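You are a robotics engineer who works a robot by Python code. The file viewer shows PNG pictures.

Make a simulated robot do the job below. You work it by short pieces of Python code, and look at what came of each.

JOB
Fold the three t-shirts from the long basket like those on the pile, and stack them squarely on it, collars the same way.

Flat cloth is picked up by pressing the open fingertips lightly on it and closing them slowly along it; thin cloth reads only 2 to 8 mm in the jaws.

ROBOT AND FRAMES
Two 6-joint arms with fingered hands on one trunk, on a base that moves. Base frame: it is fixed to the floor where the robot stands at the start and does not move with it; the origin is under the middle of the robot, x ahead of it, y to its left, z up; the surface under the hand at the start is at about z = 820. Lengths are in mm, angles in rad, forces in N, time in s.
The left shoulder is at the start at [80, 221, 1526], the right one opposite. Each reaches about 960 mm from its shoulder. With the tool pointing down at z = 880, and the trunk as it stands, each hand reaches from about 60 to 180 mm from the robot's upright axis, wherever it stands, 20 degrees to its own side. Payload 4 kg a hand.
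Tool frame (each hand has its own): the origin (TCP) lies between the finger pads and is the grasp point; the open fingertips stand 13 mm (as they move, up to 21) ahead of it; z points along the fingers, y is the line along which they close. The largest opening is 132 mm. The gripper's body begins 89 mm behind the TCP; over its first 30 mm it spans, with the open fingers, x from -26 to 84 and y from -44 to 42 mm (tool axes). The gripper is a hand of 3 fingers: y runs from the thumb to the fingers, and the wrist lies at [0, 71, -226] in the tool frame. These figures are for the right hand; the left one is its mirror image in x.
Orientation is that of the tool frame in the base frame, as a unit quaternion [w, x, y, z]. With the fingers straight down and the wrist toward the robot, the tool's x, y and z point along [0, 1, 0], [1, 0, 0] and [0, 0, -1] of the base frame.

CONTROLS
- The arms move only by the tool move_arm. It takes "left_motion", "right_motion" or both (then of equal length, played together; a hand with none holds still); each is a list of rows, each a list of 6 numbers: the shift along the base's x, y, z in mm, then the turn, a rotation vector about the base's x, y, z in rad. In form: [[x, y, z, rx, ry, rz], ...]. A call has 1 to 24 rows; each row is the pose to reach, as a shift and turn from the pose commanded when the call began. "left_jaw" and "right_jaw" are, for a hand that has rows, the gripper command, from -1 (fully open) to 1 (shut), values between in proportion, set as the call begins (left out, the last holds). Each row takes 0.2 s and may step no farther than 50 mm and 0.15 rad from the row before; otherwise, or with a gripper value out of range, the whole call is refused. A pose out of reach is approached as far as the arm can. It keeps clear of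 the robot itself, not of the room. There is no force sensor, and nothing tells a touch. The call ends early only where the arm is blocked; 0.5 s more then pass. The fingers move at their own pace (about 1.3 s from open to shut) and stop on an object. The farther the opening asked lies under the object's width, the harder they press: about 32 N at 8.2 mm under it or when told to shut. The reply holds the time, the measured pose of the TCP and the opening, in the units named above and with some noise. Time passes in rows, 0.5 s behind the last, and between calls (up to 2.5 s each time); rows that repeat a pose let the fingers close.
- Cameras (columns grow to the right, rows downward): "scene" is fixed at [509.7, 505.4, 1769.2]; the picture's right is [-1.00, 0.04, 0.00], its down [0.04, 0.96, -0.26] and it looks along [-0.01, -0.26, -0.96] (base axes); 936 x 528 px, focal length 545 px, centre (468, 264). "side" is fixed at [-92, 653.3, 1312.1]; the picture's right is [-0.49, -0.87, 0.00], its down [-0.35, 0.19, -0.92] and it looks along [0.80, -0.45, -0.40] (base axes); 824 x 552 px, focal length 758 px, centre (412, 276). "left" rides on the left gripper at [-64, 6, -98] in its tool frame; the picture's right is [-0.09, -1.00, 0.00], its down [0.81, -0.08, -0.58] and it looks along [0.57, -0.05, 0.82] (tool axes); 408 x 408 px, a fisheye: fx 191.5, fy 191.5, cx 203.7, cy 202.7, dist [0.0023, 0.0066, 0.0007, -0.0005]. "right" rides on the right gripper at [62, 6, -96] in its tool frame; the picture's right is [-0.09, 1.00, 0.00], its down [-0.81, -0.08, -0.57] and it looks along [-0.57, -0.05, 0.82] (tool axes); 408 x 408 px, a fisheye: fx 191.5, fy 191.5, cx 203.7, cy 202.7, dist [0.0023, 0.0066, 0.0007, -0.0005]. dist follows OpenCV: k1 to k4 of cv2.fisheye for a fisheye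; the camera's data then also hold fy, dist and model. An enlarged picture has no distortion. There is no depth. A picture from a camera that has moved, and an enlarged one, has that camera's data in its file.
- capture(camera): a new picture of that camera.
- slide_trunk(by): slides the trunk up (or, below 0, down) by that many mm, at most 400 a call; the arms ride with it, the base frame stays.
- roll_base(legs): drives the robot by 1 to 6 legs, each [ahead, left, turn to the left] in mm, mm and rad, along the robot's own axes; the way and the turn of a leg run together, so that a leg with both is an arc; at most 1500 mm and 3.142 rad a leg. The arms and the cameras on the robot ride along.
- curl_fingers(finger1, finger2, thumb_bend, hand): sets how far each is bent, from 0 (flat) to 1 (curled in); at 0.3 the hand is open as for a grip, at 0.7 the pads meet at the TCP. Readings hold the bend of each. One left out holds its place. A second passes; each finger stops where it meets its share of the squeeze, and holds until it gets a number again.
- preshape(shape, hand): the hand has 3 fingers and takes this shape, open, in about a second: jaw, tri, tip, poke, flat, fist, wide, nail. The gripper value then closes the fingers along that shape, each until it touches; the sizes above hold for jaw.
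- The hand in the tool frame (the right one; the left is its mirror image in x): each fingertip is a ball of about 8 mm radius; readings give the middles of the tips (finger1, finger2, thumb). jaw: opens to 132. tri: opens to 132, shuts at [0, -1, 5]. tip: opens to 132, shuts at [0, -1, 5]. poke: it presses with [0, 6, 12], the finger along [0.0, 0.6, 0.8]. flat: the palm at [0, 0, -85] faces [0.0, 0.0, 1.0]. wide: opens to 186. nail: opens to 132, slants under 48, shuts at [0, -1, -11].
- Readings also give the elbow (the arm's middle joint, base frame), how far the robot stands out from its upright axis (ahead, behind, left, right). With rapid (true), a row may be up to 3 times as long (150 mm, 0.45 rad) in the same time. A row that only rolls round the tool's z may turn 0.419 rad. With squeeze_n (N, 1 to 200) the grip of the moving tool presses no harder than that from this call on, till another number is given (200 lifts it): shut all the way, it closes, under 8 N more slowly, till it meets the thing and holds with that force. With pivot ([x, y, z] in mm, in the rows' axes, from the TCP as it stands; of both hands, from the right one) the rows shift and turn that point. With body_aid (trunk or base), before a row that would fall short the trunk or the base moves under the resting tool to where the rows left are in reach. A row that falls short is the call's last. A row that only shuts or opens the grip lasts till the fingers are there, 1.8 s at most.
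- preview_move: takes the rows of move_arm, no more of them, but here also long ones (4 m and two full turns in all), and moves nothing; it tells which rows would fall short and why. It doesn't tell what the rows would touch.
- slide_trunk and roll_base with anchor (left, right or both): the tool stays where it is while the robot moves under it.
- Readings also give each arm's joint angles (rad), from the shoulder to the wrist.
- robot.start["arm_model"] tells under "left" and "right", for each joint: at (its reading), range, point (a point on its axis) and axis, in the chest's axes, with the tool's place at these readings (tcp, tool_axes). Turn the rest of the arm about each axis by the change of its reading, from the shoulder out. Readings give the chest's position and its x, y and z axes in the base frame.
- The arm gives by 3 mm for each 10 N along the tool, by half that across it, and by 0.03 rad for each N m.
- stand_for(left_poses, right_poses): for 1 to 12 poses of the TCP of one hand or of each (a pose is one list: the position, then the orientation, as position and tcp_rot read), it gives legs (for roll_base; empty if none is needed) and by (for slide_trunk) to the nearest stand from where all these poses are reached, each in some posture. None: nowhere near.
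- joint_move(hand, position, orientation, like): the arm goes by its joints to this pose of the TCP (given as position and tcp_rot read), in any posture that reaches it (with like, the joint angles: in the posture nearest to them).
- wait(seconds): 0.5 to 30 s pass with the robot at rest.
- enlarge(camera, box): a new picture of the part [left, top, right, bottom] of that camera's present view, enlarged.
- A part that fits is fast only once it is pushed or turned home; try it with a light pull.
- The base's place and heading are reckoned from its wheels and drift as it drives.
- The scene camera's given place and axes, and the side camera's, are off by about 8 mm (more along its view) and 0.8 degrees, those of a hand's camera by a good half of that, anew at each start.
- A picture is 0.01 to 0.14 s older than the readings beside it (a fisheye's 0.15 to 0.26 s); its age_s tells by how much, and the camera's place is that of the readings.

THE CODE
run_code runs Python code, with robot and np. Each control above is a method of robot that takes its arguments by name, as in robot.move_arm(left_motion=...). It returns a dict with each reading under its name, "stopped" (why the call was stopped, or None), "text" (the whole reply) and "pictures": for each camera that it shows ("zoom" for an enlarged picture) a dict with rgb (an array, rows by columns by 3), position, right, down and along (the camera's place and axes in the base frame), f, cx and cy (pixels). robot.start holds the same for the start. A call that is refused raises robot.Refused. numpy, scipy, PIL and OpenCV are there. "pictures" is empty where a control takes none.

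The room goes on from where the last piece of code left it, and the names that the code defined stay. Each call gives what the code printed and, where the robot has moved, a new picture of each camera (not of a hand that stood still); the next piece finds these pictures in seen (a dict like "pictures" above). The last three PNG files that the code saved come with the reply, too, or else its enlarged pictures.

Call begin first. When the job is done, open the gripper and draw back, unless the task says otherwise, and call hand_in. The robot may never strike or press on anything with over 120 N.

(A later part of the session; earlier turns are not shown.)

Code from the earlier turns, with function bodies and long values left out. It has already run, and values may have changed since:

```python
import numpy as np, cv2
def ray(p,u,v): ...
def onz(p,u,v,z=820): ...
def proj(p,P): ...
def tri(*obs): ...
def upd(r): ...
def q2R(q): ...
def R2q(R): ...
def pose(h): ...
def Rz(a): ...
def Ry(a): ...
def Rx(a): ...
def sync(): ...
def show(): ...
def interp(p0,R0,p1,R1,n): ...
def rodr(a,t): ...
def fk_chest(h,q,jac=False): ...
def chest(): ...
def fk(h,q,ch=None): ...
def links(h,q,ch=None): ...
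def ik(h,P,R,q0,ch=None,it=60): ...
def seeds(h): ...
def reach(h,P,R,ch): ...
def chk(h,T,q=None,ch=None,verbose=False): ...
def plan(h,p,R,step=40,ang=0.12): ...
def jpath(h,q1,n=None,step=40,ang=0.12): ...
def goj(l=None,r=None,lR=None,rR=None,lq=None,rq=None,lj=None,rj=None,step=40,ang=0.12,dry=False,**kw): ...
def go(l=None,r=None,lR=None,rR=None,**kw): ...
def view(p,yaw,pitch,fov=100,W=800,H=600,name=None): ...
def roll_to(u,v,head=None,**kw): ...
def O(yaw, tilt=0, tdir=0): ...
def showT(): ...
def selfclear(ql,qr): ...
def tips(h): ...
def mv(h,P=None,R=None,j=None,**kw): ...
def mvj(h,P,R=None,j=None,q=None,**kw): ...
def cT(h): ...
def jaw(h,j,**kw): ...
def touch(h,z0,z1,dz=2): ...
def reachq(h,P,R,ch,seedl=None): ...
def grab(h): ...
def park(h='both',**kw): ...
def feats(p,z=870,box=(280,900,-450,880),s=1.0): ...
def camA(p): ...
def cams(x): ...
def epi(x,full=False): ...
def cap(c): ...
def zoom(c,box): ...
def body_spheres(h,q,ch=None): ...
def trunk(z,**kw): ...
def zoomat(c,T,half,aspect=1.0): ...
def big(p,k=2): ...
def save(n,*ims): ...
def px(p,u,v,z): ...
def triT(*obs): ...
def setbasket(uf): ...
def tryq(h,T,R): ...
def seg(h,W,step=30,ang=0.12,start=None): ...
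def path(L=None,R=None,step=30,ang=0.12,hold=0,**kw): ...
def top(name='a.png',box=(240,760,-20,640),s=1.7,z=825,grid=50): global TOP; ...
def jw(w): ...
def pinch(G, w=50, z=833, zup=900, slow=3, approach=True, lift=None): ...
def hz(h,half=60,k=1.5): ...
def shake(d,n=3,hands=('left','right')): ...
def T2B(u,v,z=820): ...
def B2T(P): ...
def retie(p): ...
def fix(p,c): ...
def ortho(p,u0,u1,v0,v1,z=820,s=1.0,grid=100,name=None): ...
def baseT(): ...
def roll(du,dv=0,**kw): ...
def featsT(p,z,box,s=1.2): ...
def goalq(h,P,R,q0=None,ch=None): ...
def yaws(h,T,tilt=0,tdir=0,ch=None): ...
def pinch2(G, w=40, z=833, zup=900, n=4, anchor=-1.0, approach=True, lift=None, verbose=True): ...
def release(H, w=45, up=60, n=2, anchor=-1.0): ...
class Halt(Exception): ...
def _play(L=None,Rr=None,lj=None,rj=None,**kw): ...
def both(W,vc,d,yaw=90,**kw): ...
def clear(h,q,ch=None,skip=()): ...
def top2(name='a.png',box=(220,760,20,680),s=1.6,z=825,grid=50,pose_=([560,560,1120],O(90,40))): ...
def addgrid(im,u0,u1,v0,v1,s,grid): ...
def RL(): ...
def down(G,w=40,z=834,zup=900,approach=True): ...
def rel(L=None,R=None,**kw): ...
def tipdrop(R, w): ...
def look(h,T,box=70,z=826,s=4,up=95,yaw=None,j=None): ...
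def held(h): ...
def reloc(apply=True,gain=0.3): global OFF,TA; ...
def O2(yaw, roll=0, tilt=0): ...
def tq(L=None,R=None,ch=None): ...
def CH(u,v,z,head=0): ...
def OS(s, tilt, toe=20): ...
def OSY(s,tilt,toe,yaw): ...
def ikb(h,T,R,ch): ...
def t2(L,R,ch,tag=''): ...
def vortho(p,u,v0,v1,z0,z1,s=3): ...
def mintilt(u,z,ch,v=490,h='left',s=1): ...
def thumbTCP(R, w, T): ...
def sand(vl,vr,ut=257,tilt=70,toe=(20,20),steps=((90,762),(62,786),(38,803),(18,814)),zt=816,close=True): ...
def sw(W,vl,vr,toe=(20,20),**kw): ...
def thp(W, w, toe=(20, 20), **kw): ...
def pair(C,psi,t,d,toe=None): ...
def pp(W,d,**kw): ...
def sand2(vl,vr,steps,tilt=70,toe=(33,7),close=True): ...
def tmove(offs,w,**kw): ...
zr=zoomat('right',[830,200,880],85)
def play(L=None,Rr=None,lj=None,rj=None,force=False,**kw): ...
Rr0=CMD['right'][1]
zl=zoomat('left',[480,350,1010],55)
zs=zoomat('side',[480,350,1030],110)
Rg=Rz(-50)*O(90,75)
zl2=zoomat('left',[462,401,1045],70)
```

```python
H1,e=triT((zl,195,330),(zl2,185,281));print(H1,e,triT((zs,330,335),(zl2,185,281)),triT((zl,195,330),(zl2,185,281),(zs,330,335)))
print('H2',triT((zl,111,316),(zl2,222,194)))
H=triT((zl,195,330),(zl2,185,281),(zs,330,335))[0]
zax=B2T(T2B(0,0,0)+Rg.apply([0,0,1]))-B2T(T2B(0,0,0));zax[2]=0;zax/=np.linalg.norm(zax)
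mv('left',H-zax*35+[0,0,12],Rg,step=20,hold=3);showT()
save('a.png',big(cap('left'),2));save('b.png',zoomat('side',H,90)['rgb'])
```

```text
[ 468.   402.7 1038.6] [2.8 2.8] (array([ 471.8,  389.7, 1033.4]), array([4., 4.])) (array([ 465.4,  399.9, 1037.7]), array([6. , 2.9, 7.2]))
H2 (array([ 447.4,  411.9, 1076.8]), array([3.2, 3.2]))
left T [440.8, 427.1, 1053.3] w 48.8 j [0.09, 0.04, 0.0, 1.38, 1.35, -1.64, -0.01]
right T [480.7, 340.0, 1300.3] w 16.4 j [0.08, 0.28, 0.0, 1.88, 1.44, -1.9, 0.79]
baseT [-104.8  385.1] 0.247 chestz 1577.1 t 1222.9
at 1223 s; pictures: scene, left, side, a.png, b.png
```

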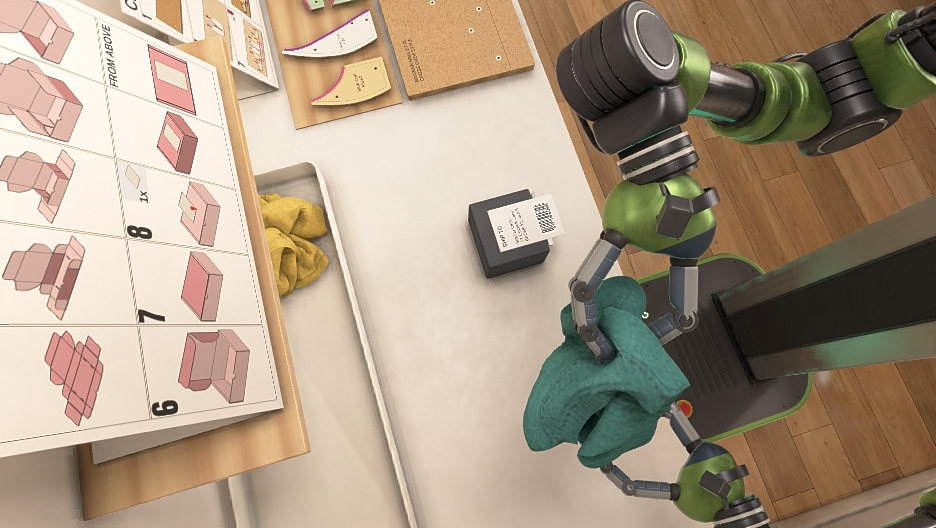

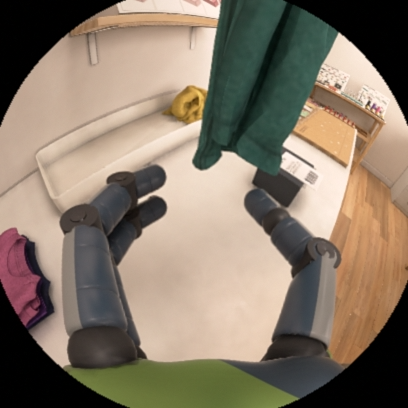

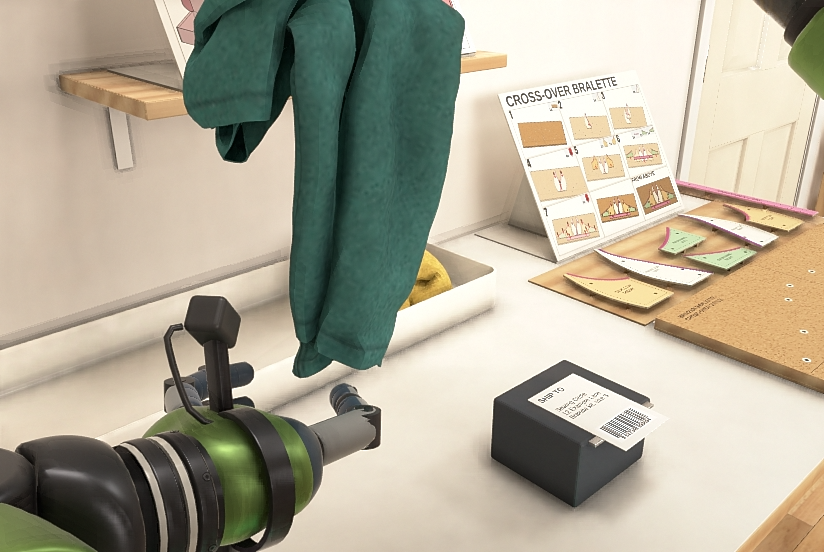

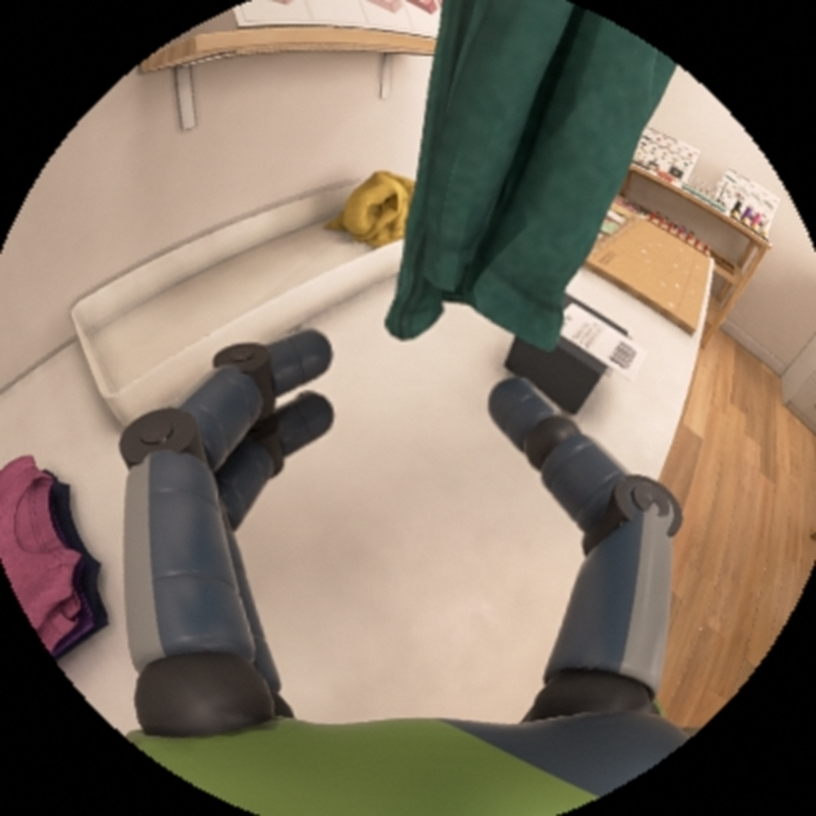

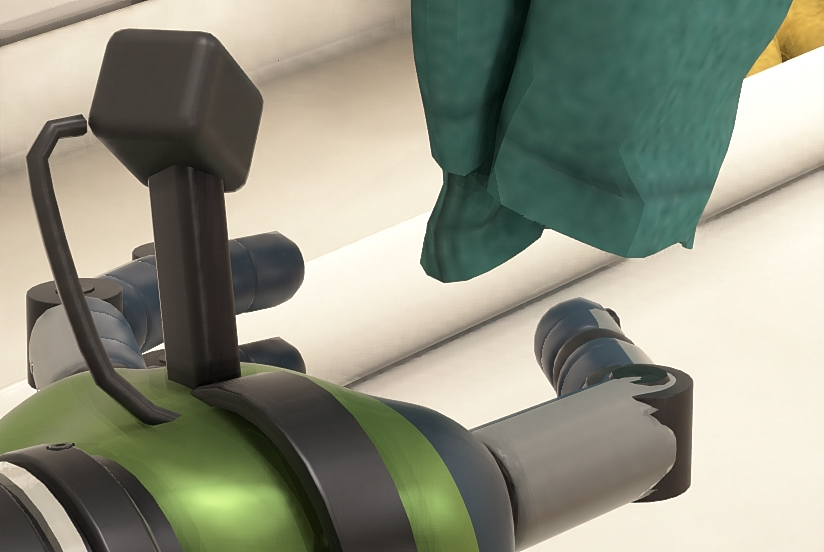

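```python
side=np.array([-zax[1],zax[0],0])
mv('left',H+zax*17+side*4+[0,0,15],Rg,j=jw(44),step=10,hold=1)
jaw('left',0.7);jaw('left',1);upd(robot.wait(seconds=0.5));print(held('left'))
save('a.png',big(cap('left'),2))
mv('left',[440,520,1110],Rz(-30)*O(90,70),step=20,hold=2);print(held('left'))
save('b.png',big(cap('left'),2))
```

```text
10.2
10.2
at 1230 s; pictures: scene, left, side, a.png, b.png
```

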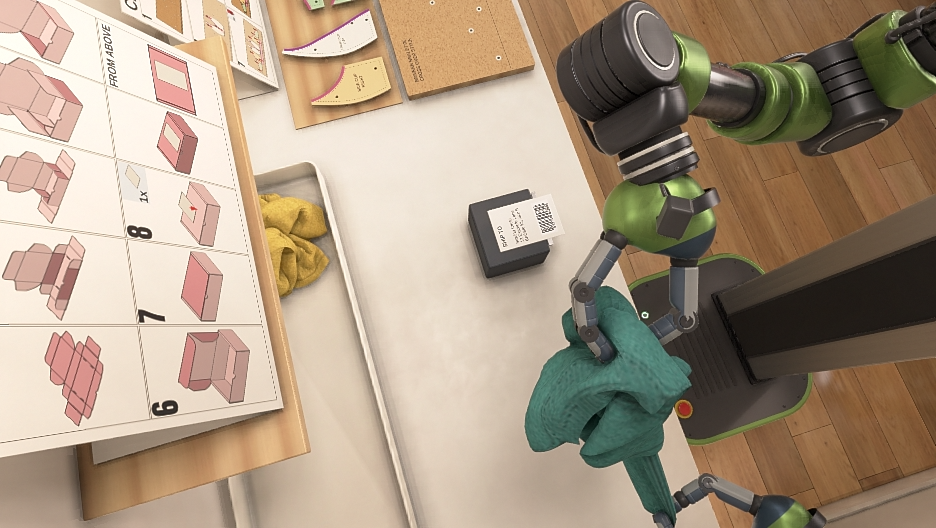

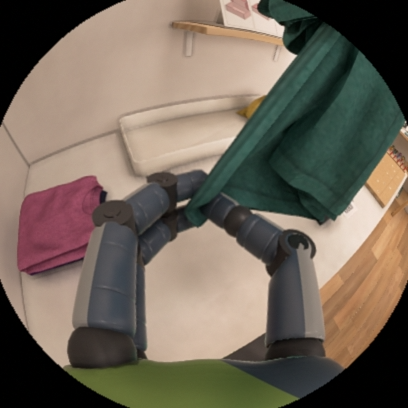

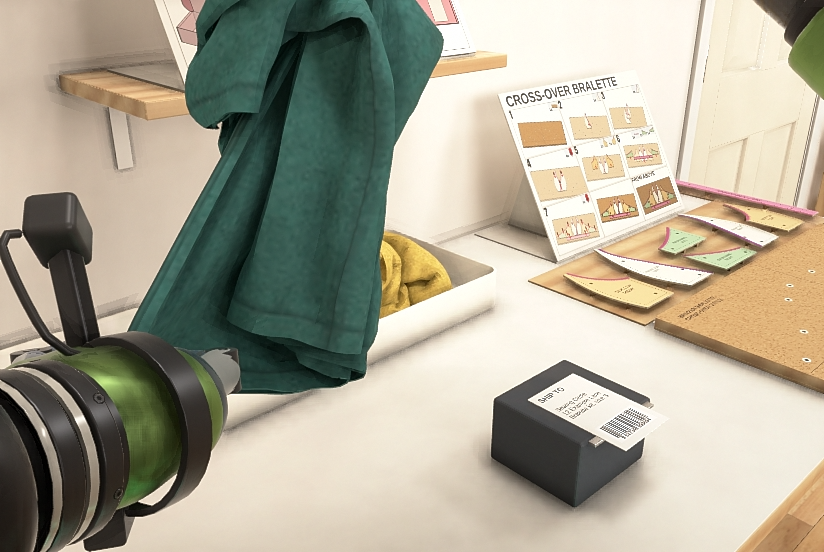

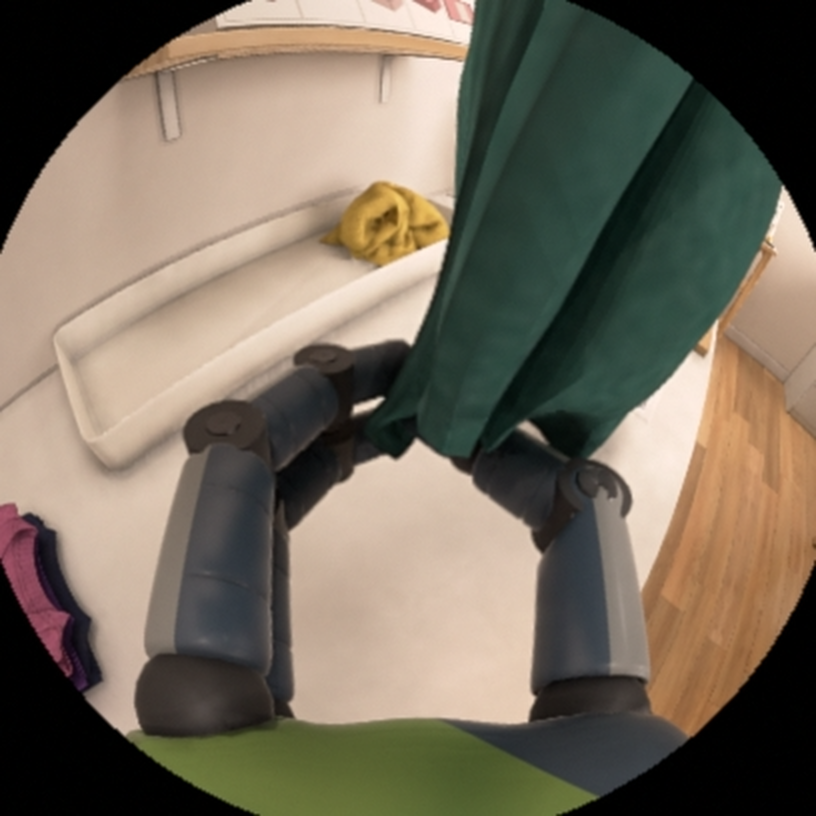

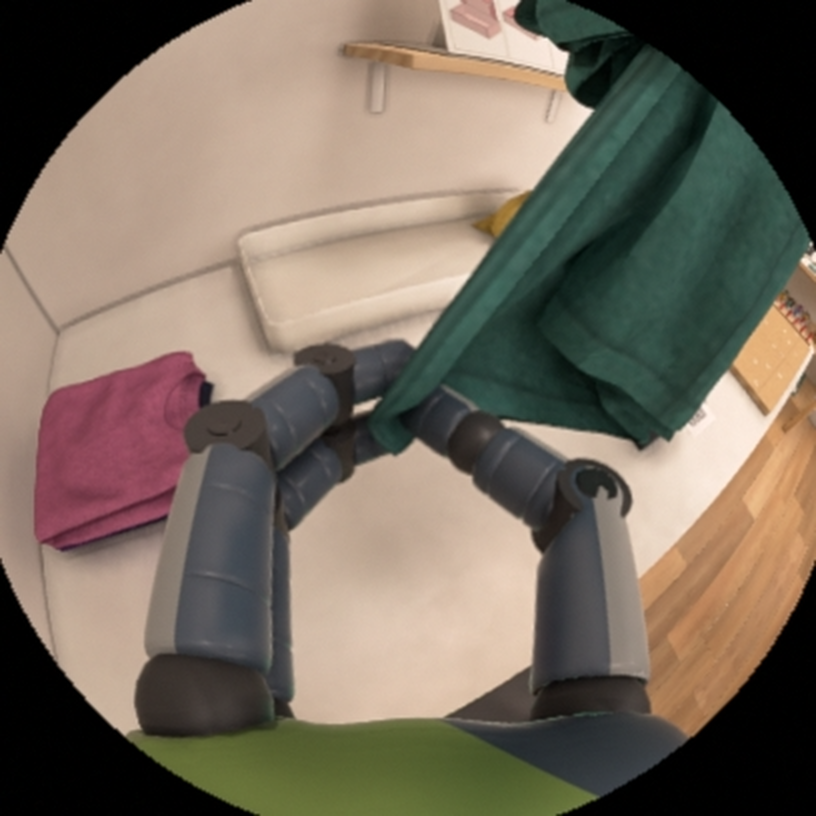

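```python
path(L=[([450,540,1200],Rz(-20)*O(90,68)),([480,490,1280],Rz(-10)*O(90,68))],R=[([480,320,1200],Rz(35)*O(-90,58)),([480,350,1075],Rz(30)*O(-90,45))],step=25)
jaw('right',jw(90))
path(R=[([420,270,1110],Rz(30)*O(-90,48)),([380,170,1100],O(-90,45))],step=25)
mv('left',[480,430,1410],O(90,78),step=25,hold=2)
shake([0,0,-50],2,hands=('left',));upd(robot.wait(seconds=2));showT();print(held('left'))
mvj('right',[330,220,1080],Rz(35)*O(-90,80),j=jw(50));upd(robot.wait(seconds=1))
save('a.png',big(cap('right'),2))
```

```text
left T [476.9, 427.7, 1412.2] w 6.9 j [-0.36, 0.08, 0.0, 2.43, 0.39, -1.13, 1.48]
right T [380.7, 169.5, 1099.2] w 88.5 j [0.26, -0.33, 0.0, 2.15, 0.89, -1.36, 1.03]
baseT [-104.8  385.1] 0.247 chestz 1578.3 t 1242.9
8.3
at 1247 s; pictures: scene, right, left, side, a.png
```

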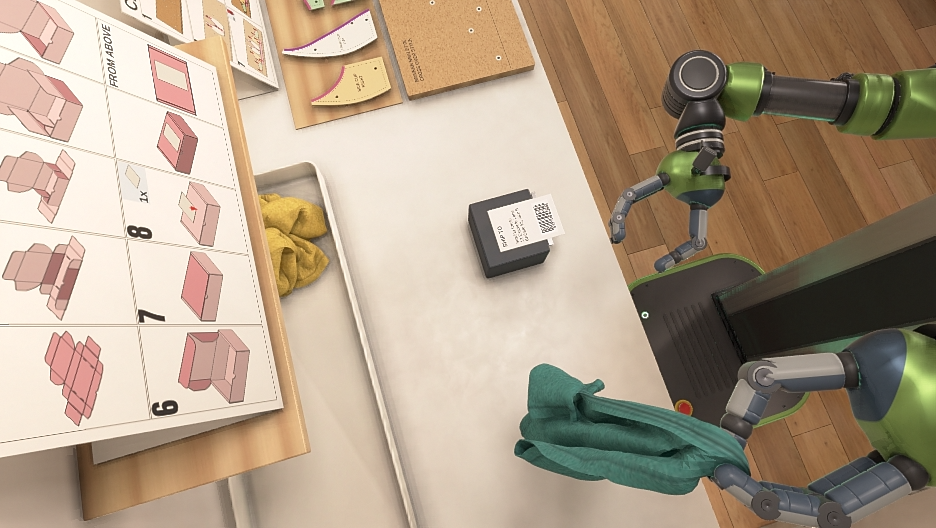

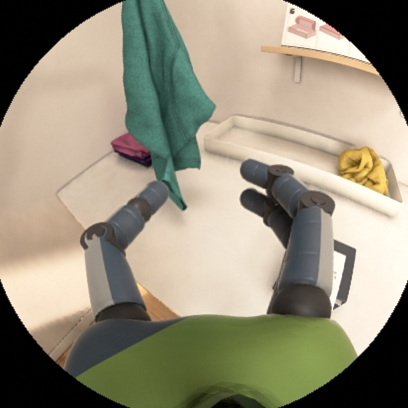

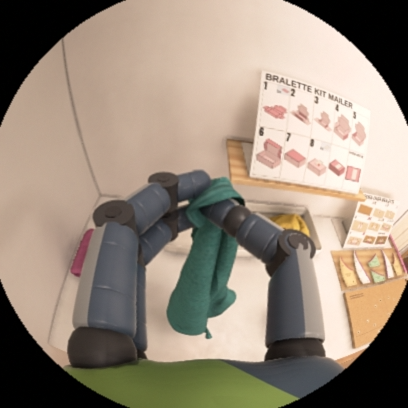

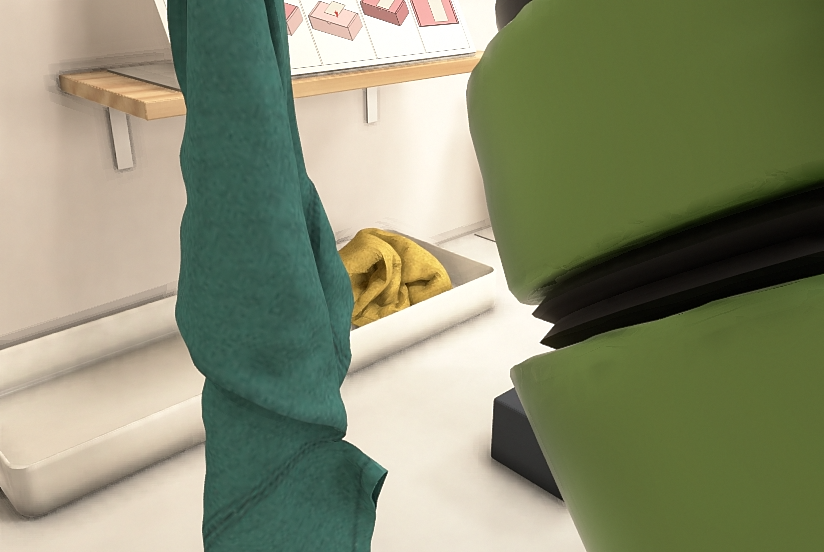

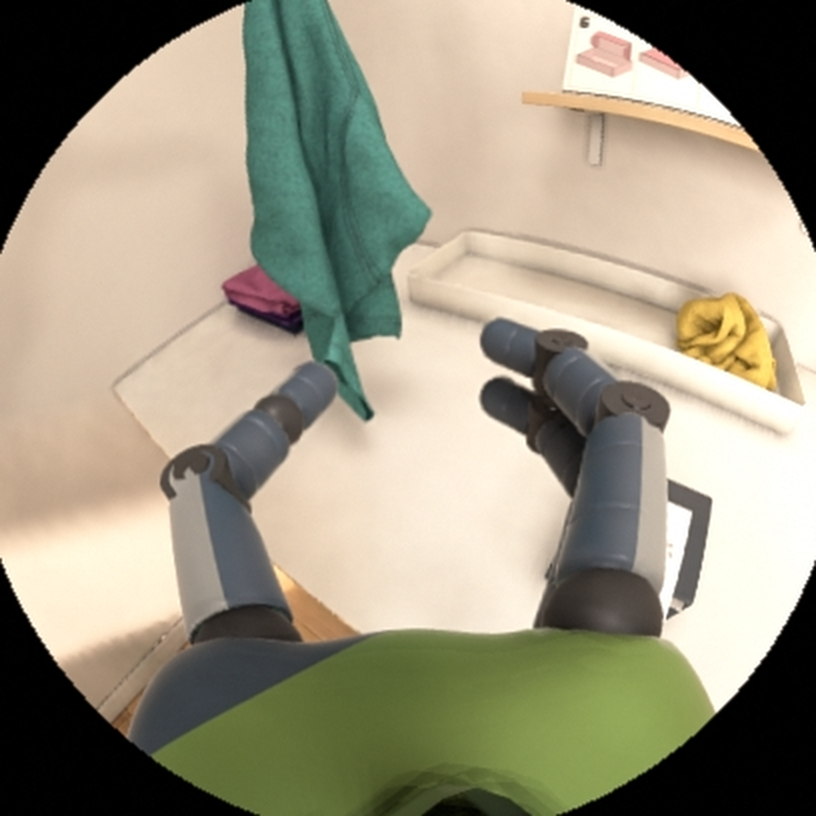

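```python
mv('left',[470,430,1410],Rz(-55)*O(90,80),step=20,ang=0.08);upd(robot.wait(seconds=2));showT();print(held('left'))
mvj('right',[440,190,1120],Rz(60)*O(-90,85));upd(robot.wait(seconds=1))
zr=zoomat('right',[480,420,1100],100)
save('a.png',big(zr,2))
```

```text
left T [467.1, 430.1, 1412.5] w 6.9 j [0.11, 0.33, 0.0, 2.03, 1.62, -1.81, 0.9]
right T [328.6, 221.5, 1079.1] w 50.1 j [0.54, -0.32, 0.0, 1.74, 1.4, -1.83, -0.09]
baseT [-104.8  385.1] 0.247 chestz 1577.6 t 1252.4
8.2
Traceback (most recent call last):
  File "code145", line 2, in <module>
    mvj('right',[440,190,1120],Rz(60)*O(-90,85));upd(robot.wait(seconds=1))
    ~~~^^^^^^^^^^^^^^^^^^^^^^^^^^^^^^^^^^^^^^^^^
  File "code19", line 9, in mvj
    return goj(l=T2B(*P),lR=R,lj=j,lq=q,**kw) if h=='left' else goj(r=T2B(*P),rR=R,rj=j,rq=q,**kw)
                                                                ~~~^^^^^^^^^^^^^^^^^^^^^^^^^^^^^^^
  File "code7", line 8, in goj
    if e>5e-3: raise Exception(f'{h} unreachable {e} {q}')
               ^^^^^^^^^^^^^^^^^^^^^^^^^^^^^^^^^^^^^^^^^^^
Exception: right unreachable 0.22691789004415677 [ 0.46  0.26  0.    1.17  1.39 -2.01 -0.16]
at 1252 s; pictures: scene, left, side
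```

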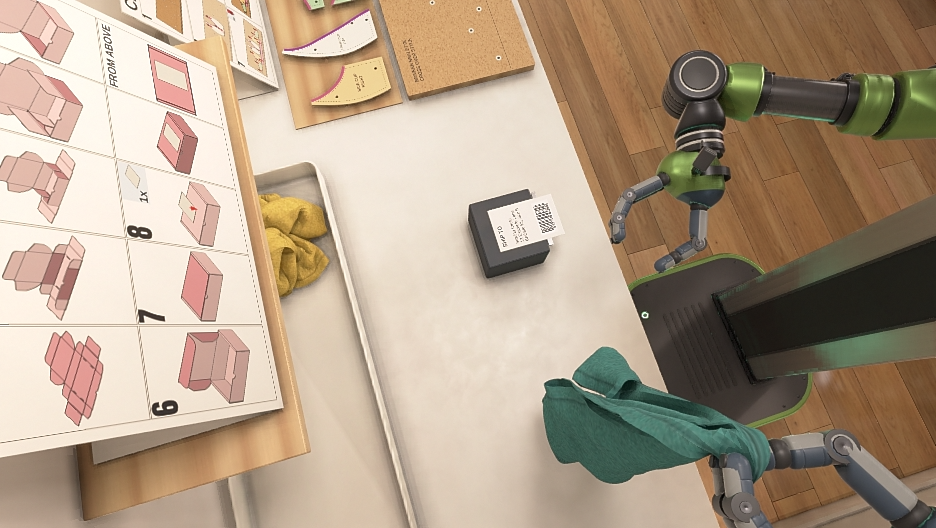

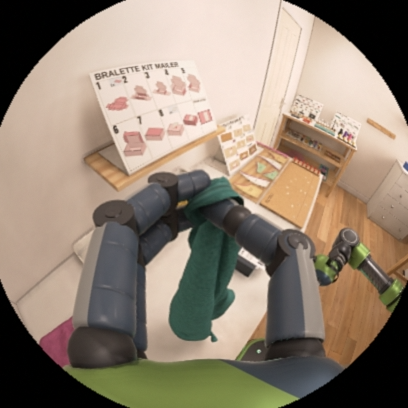

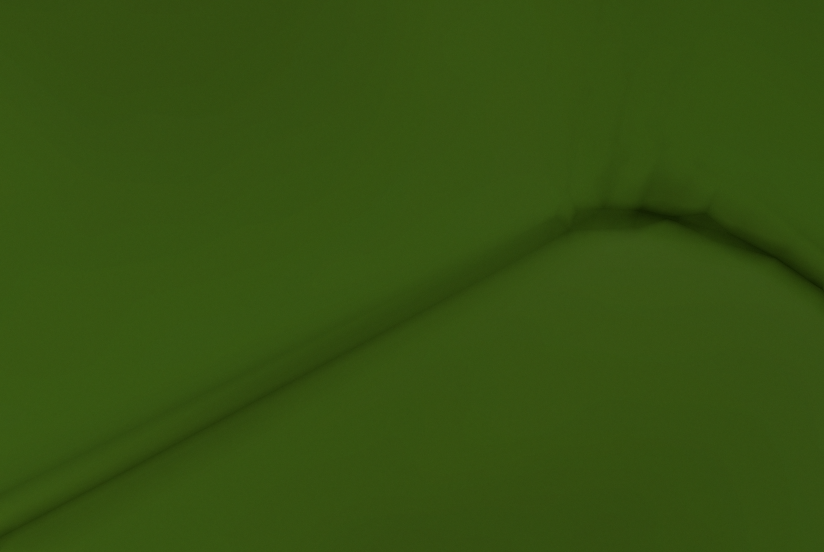

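```python
mvj('right',[440,230,1130],Rz(40)*O(-90,85));upd(robot.wait(seconds=1))
zr=zoomat('right',[480,420,1100],100)
save('a.png',big(zr,2));save('b.png',zoomat('scene',[490,410,1100],90)['rgb'])
```

```text
at 1255 s; pictures: scene, right, side, a.png, b.png
```

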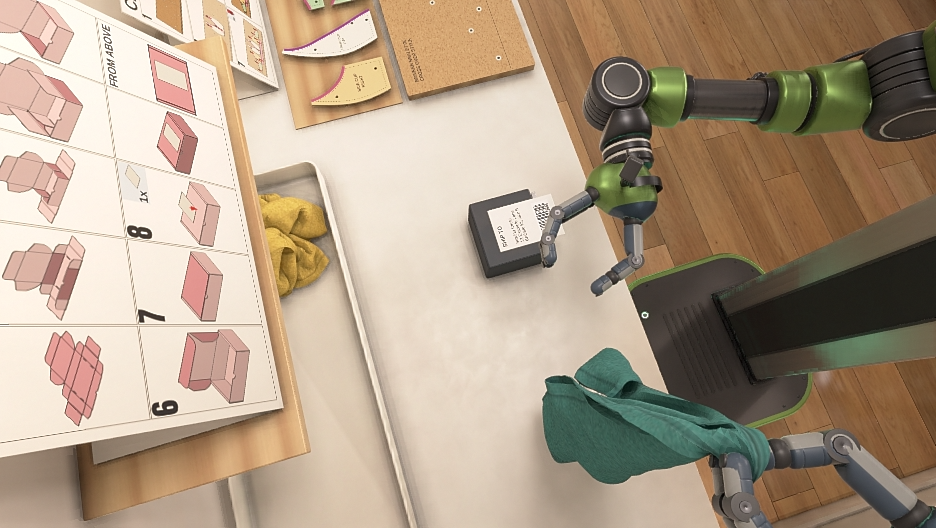

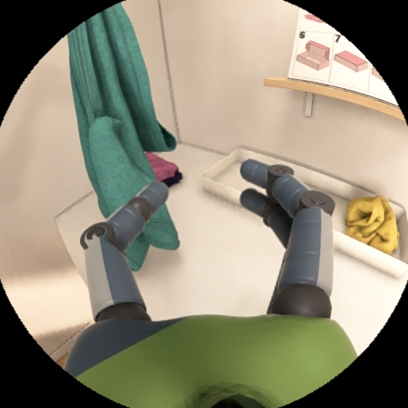

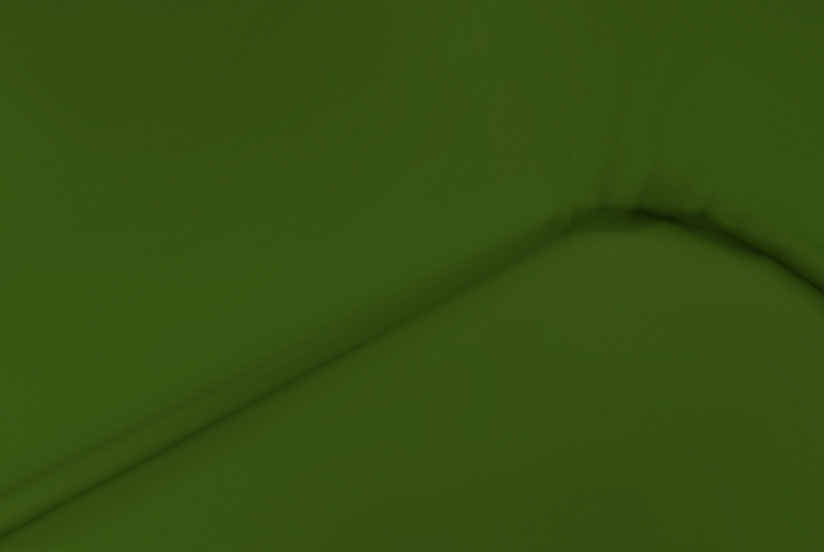

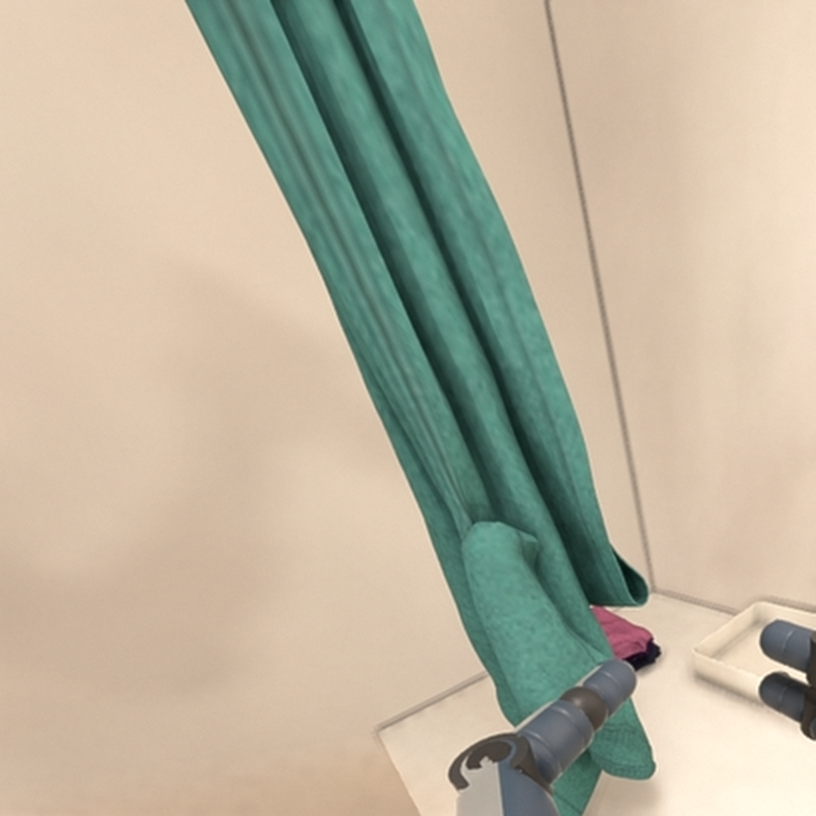

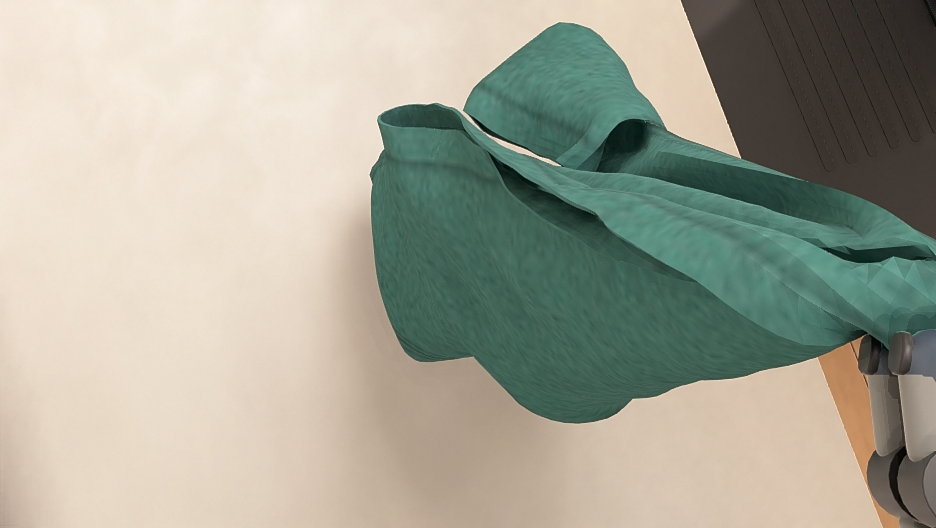

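```python
zs=zoomat('scene',[490,410,1100],90)
print(triT((zr,645/2,603/2),(zs,380,118)))
park('right',rj=-1)
path(L=[([520,300,1400],Rz(-55)*O(90,80)),([520,290,1280],Rz(-55)*O(90,68)),([510,330,1190],Rz(-55)*O(90,60)),([480,480,1020],Rz(-50)*O(90,50)),([450,620,890],Rz(-45)*O(90,40))],step=22,ang=0.08,hold=2)
print(held('left'));showT()
top(box=(240,760,120,680),s=1.7)
```

```text
(array([ 507.2,  343.5, 1105.2]), array([2.7, 2.7]))
8.2
left T [447.6, 619.4, 892.3] w 7.0 j [0.38, 0.31, 0.0, 0.86, 0.8, -1.71, 0.03]
right T [324.0, -96.6, 1077.6] w 131.7 j [0.76, -0.16, 0.0, 2.06, 0.61, -1.51, 1.19]
baseT [-104.8  385.1] 0.247 chestz 1577.1 t 1267.2
at 1268 s; pictures: scene, right, left, side, a.png
```

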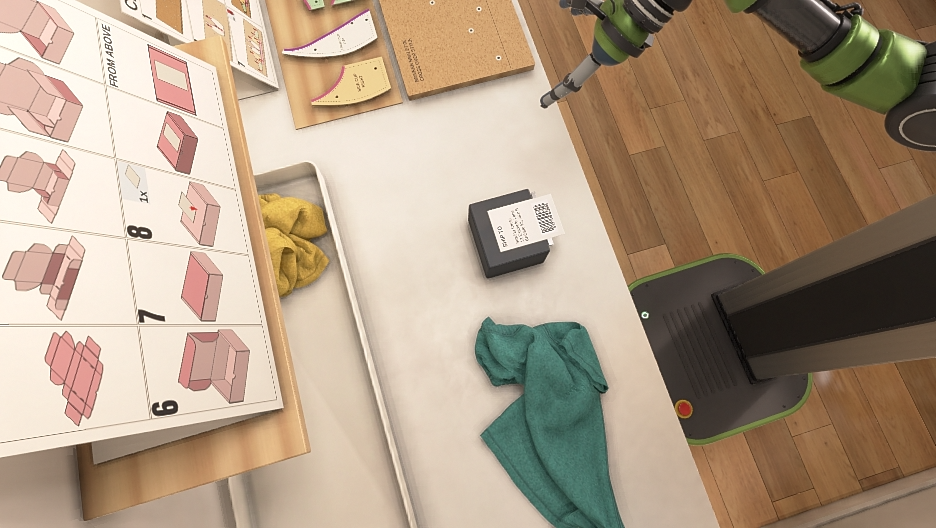

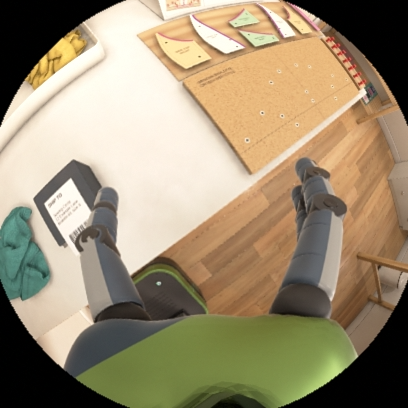

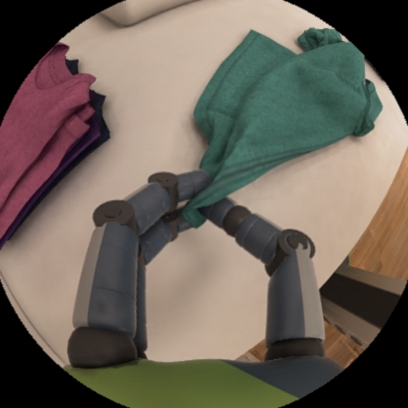

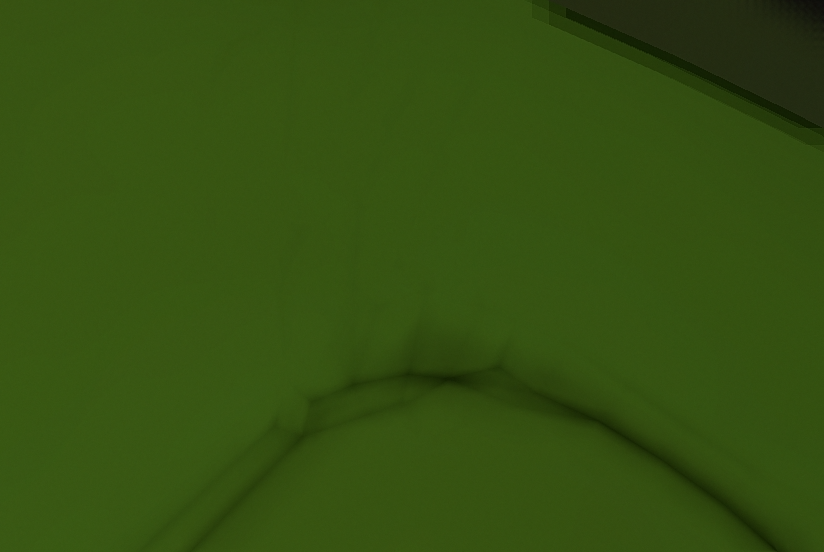

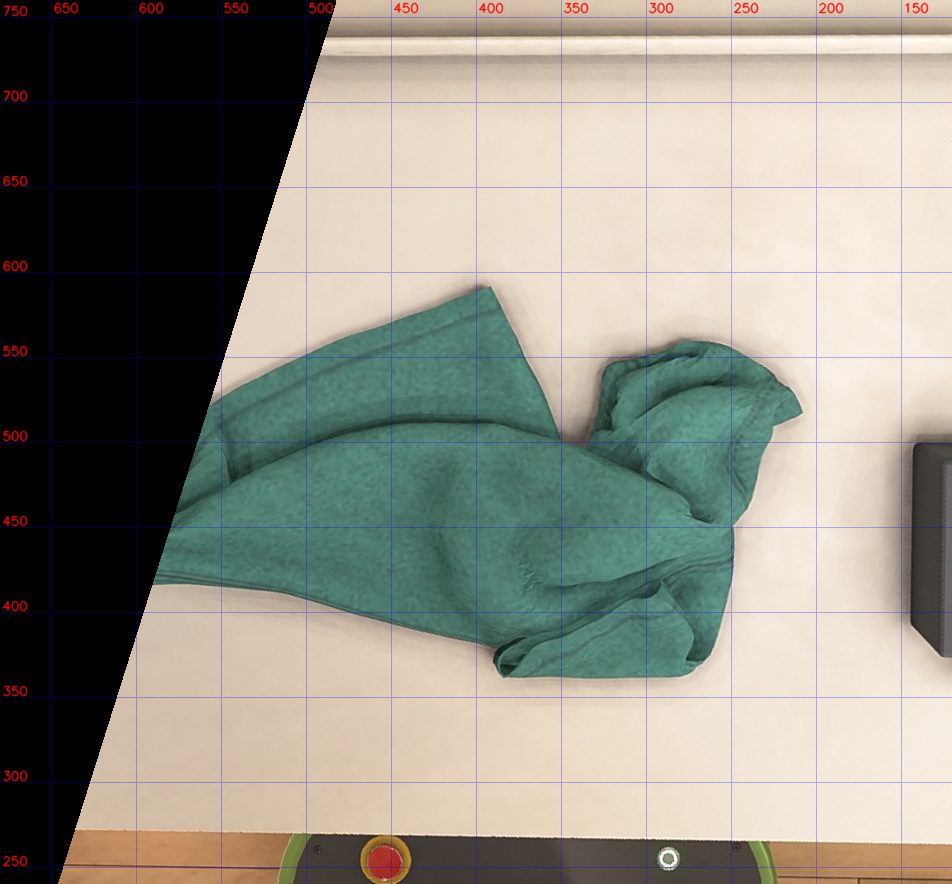

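```python
roll(160,20,anchor='left');trunk(1520,anchor='left');RL();showT()
mv('right',[520,250,1000],O(-80,20),step=45)
im=look('right',[570,400],box=60,yaw=-70,j=jw(60));save('a.png',im)
```

```text
reloc [0.857, -1.977, -0.008] inl 27
left T [446.7, 621.0, 892.5] w 7.0 j [0.51, -0.19, 0.0, 1.64, 0.79, -1.99, 0.14]
right T [518.3, -127.0, 1059.4] w 131.7 j [0.93, 0.09, 0.0, 1.88, 0.91, -1.74, 1.11]
baseT [ 49.9 406.9] 0.242 chestz 1519.7 t 1277.8
at 1283 s; pictures: scene, right, side, a.png
```

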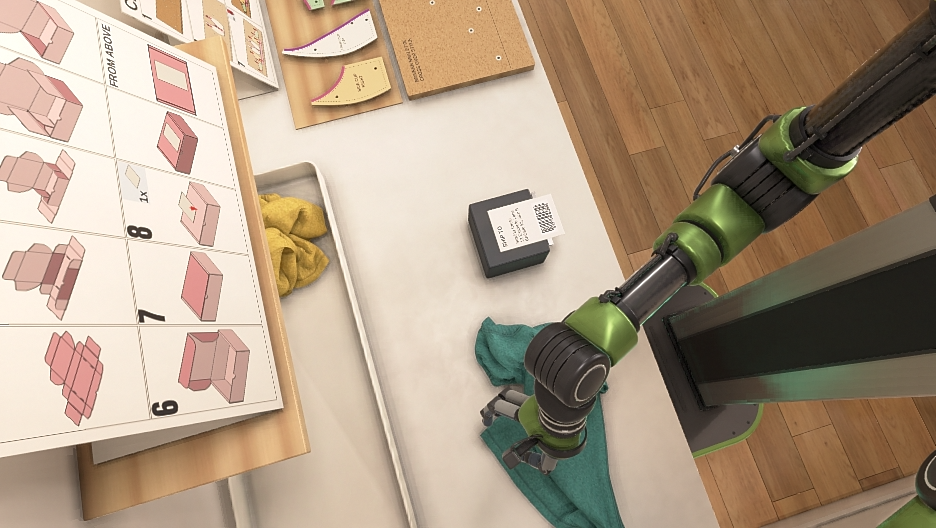

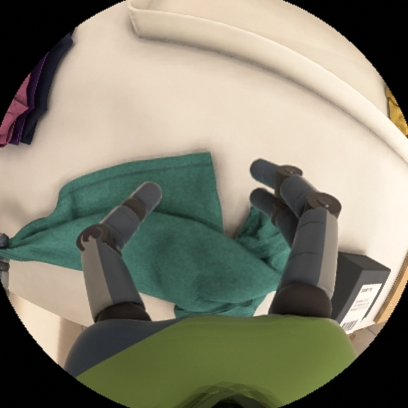

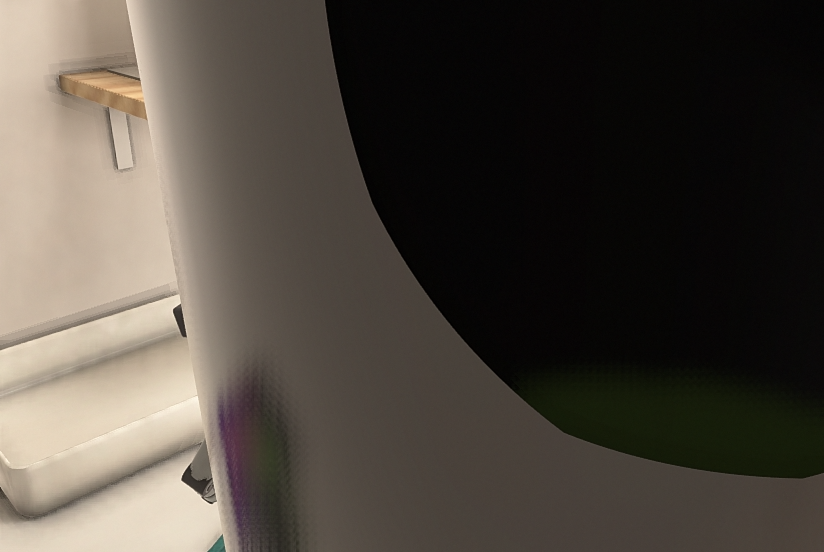

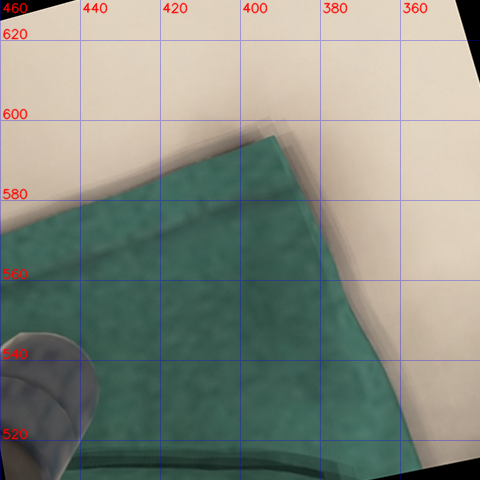

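```python
pinch2({'right':(570,406,O(-68,0))},w=36,z=833.5,zup=880,anchor=-1,lift=35)
print(held('right'))
save('a.png',big(cap('right'),2))
```

```text
right down [568.6 404.7 834.7] tipz [821.6 822.  822.9]
right w 6.0 [[11.8, 5.6, 3.5], [-12.1, 7.0, 3.2], [0.2, -6.2, 1.0]] at [563. 423. 868.]
13.2
at 1292 s; pictures: scene, right, side, a.png
```

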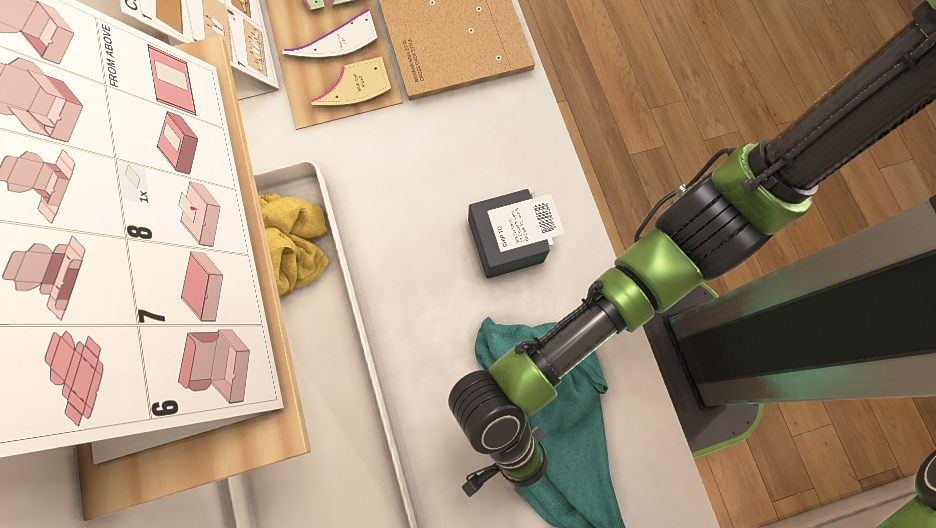

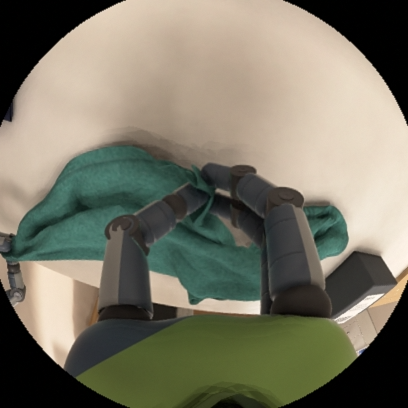

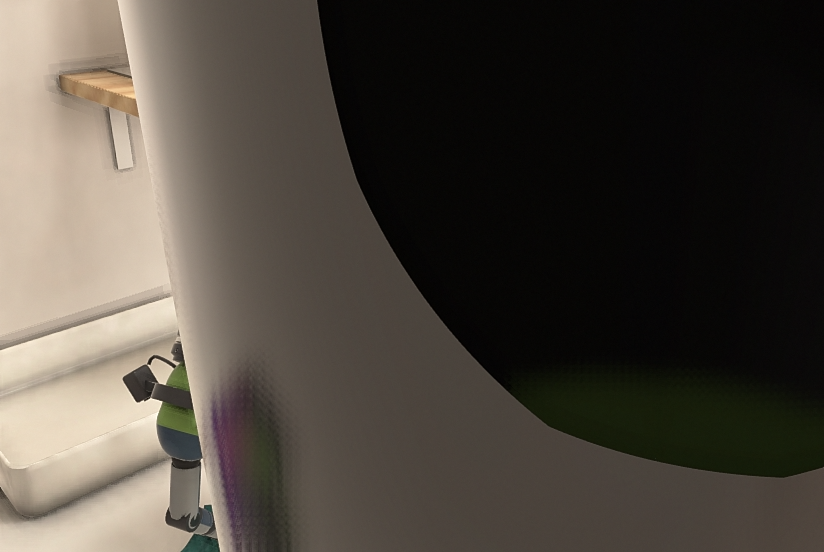

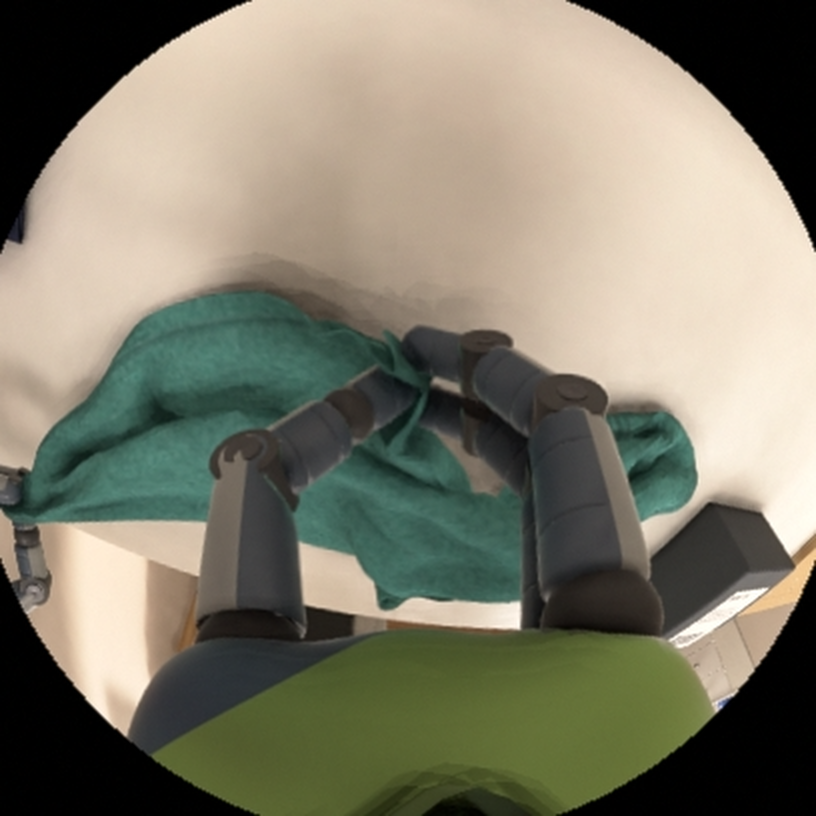

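```python
path(L=[([500,590,950],Rz(-20)*O(90,40)),([540,550,1050],O(90,48))],R=[([550,370,940],O(-80,25)),([540,290,1050],O(-90,48))],step=25)
trunk(1578)
both([(570,1250,66),(600,1375,78)],418,275,step=30,hold=2)
roll(-150)
upd(robot.wait(seconds=1));showT();print(held('left'),held('right'))
```

```text
left T [451.8, 553.5, 1375.3] w 6.8 j [-0.01, -0.15, 0.0, 2.52, 0.78, -1.14, 1.19]
right T [452.9, 280.3, 1374.0] w 6.2 j [-0.1, -0.14, 0.0, 2.52, 0.69, -1.11, 1.24]
baseT [-94.9 401.2] 0.243 chestz 1578.4 t 1304.5
8.2 11.8
at 1304 s; pictures: scene, right, left, side
```

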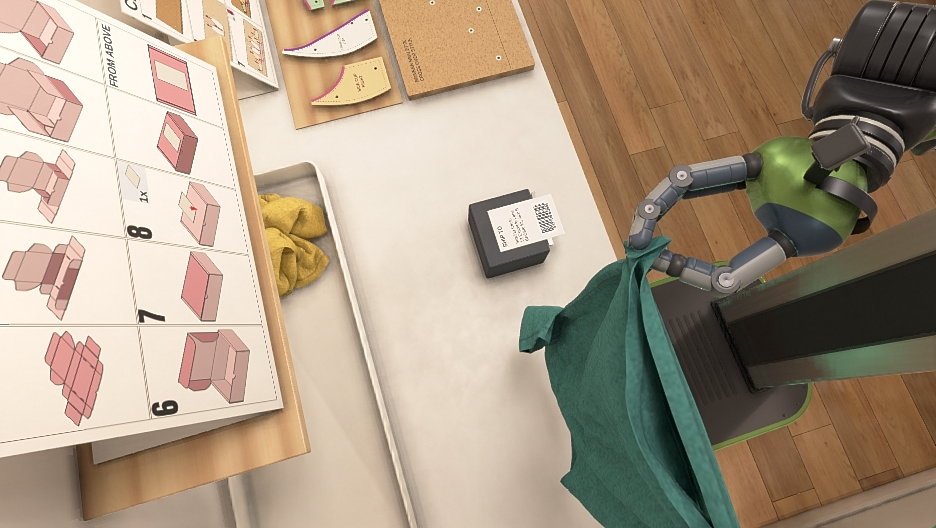

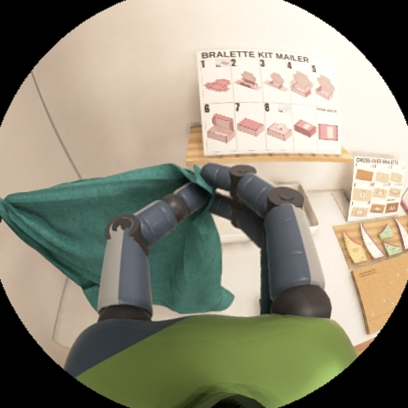

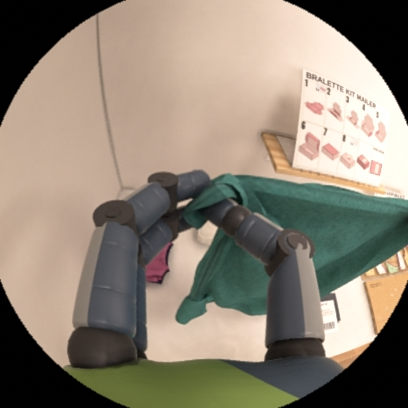

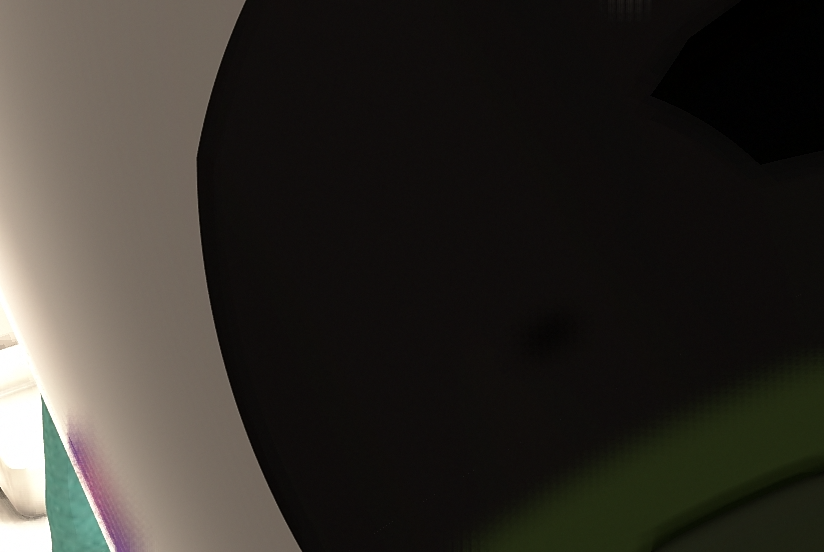

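```python
both([(460,1375,78)],418,282,step=10)
shake([0,0,-50],3);upd(robot.wait(seconds=1.5));print(held('left'),held('right'))
zr=zoomat('right',[460,418,930],65);zl=zoomat('left',[460,418,930],65)
save('a.png',big(zr,2));save('b.png',big(zl,2));save('c.png',zoomat('scene',[470,418,950],130)['rgb'])
```

```text
8.2 11.8
at 1312 s; pictures: scene, right, left, side, a.png, b.png, c.png
```

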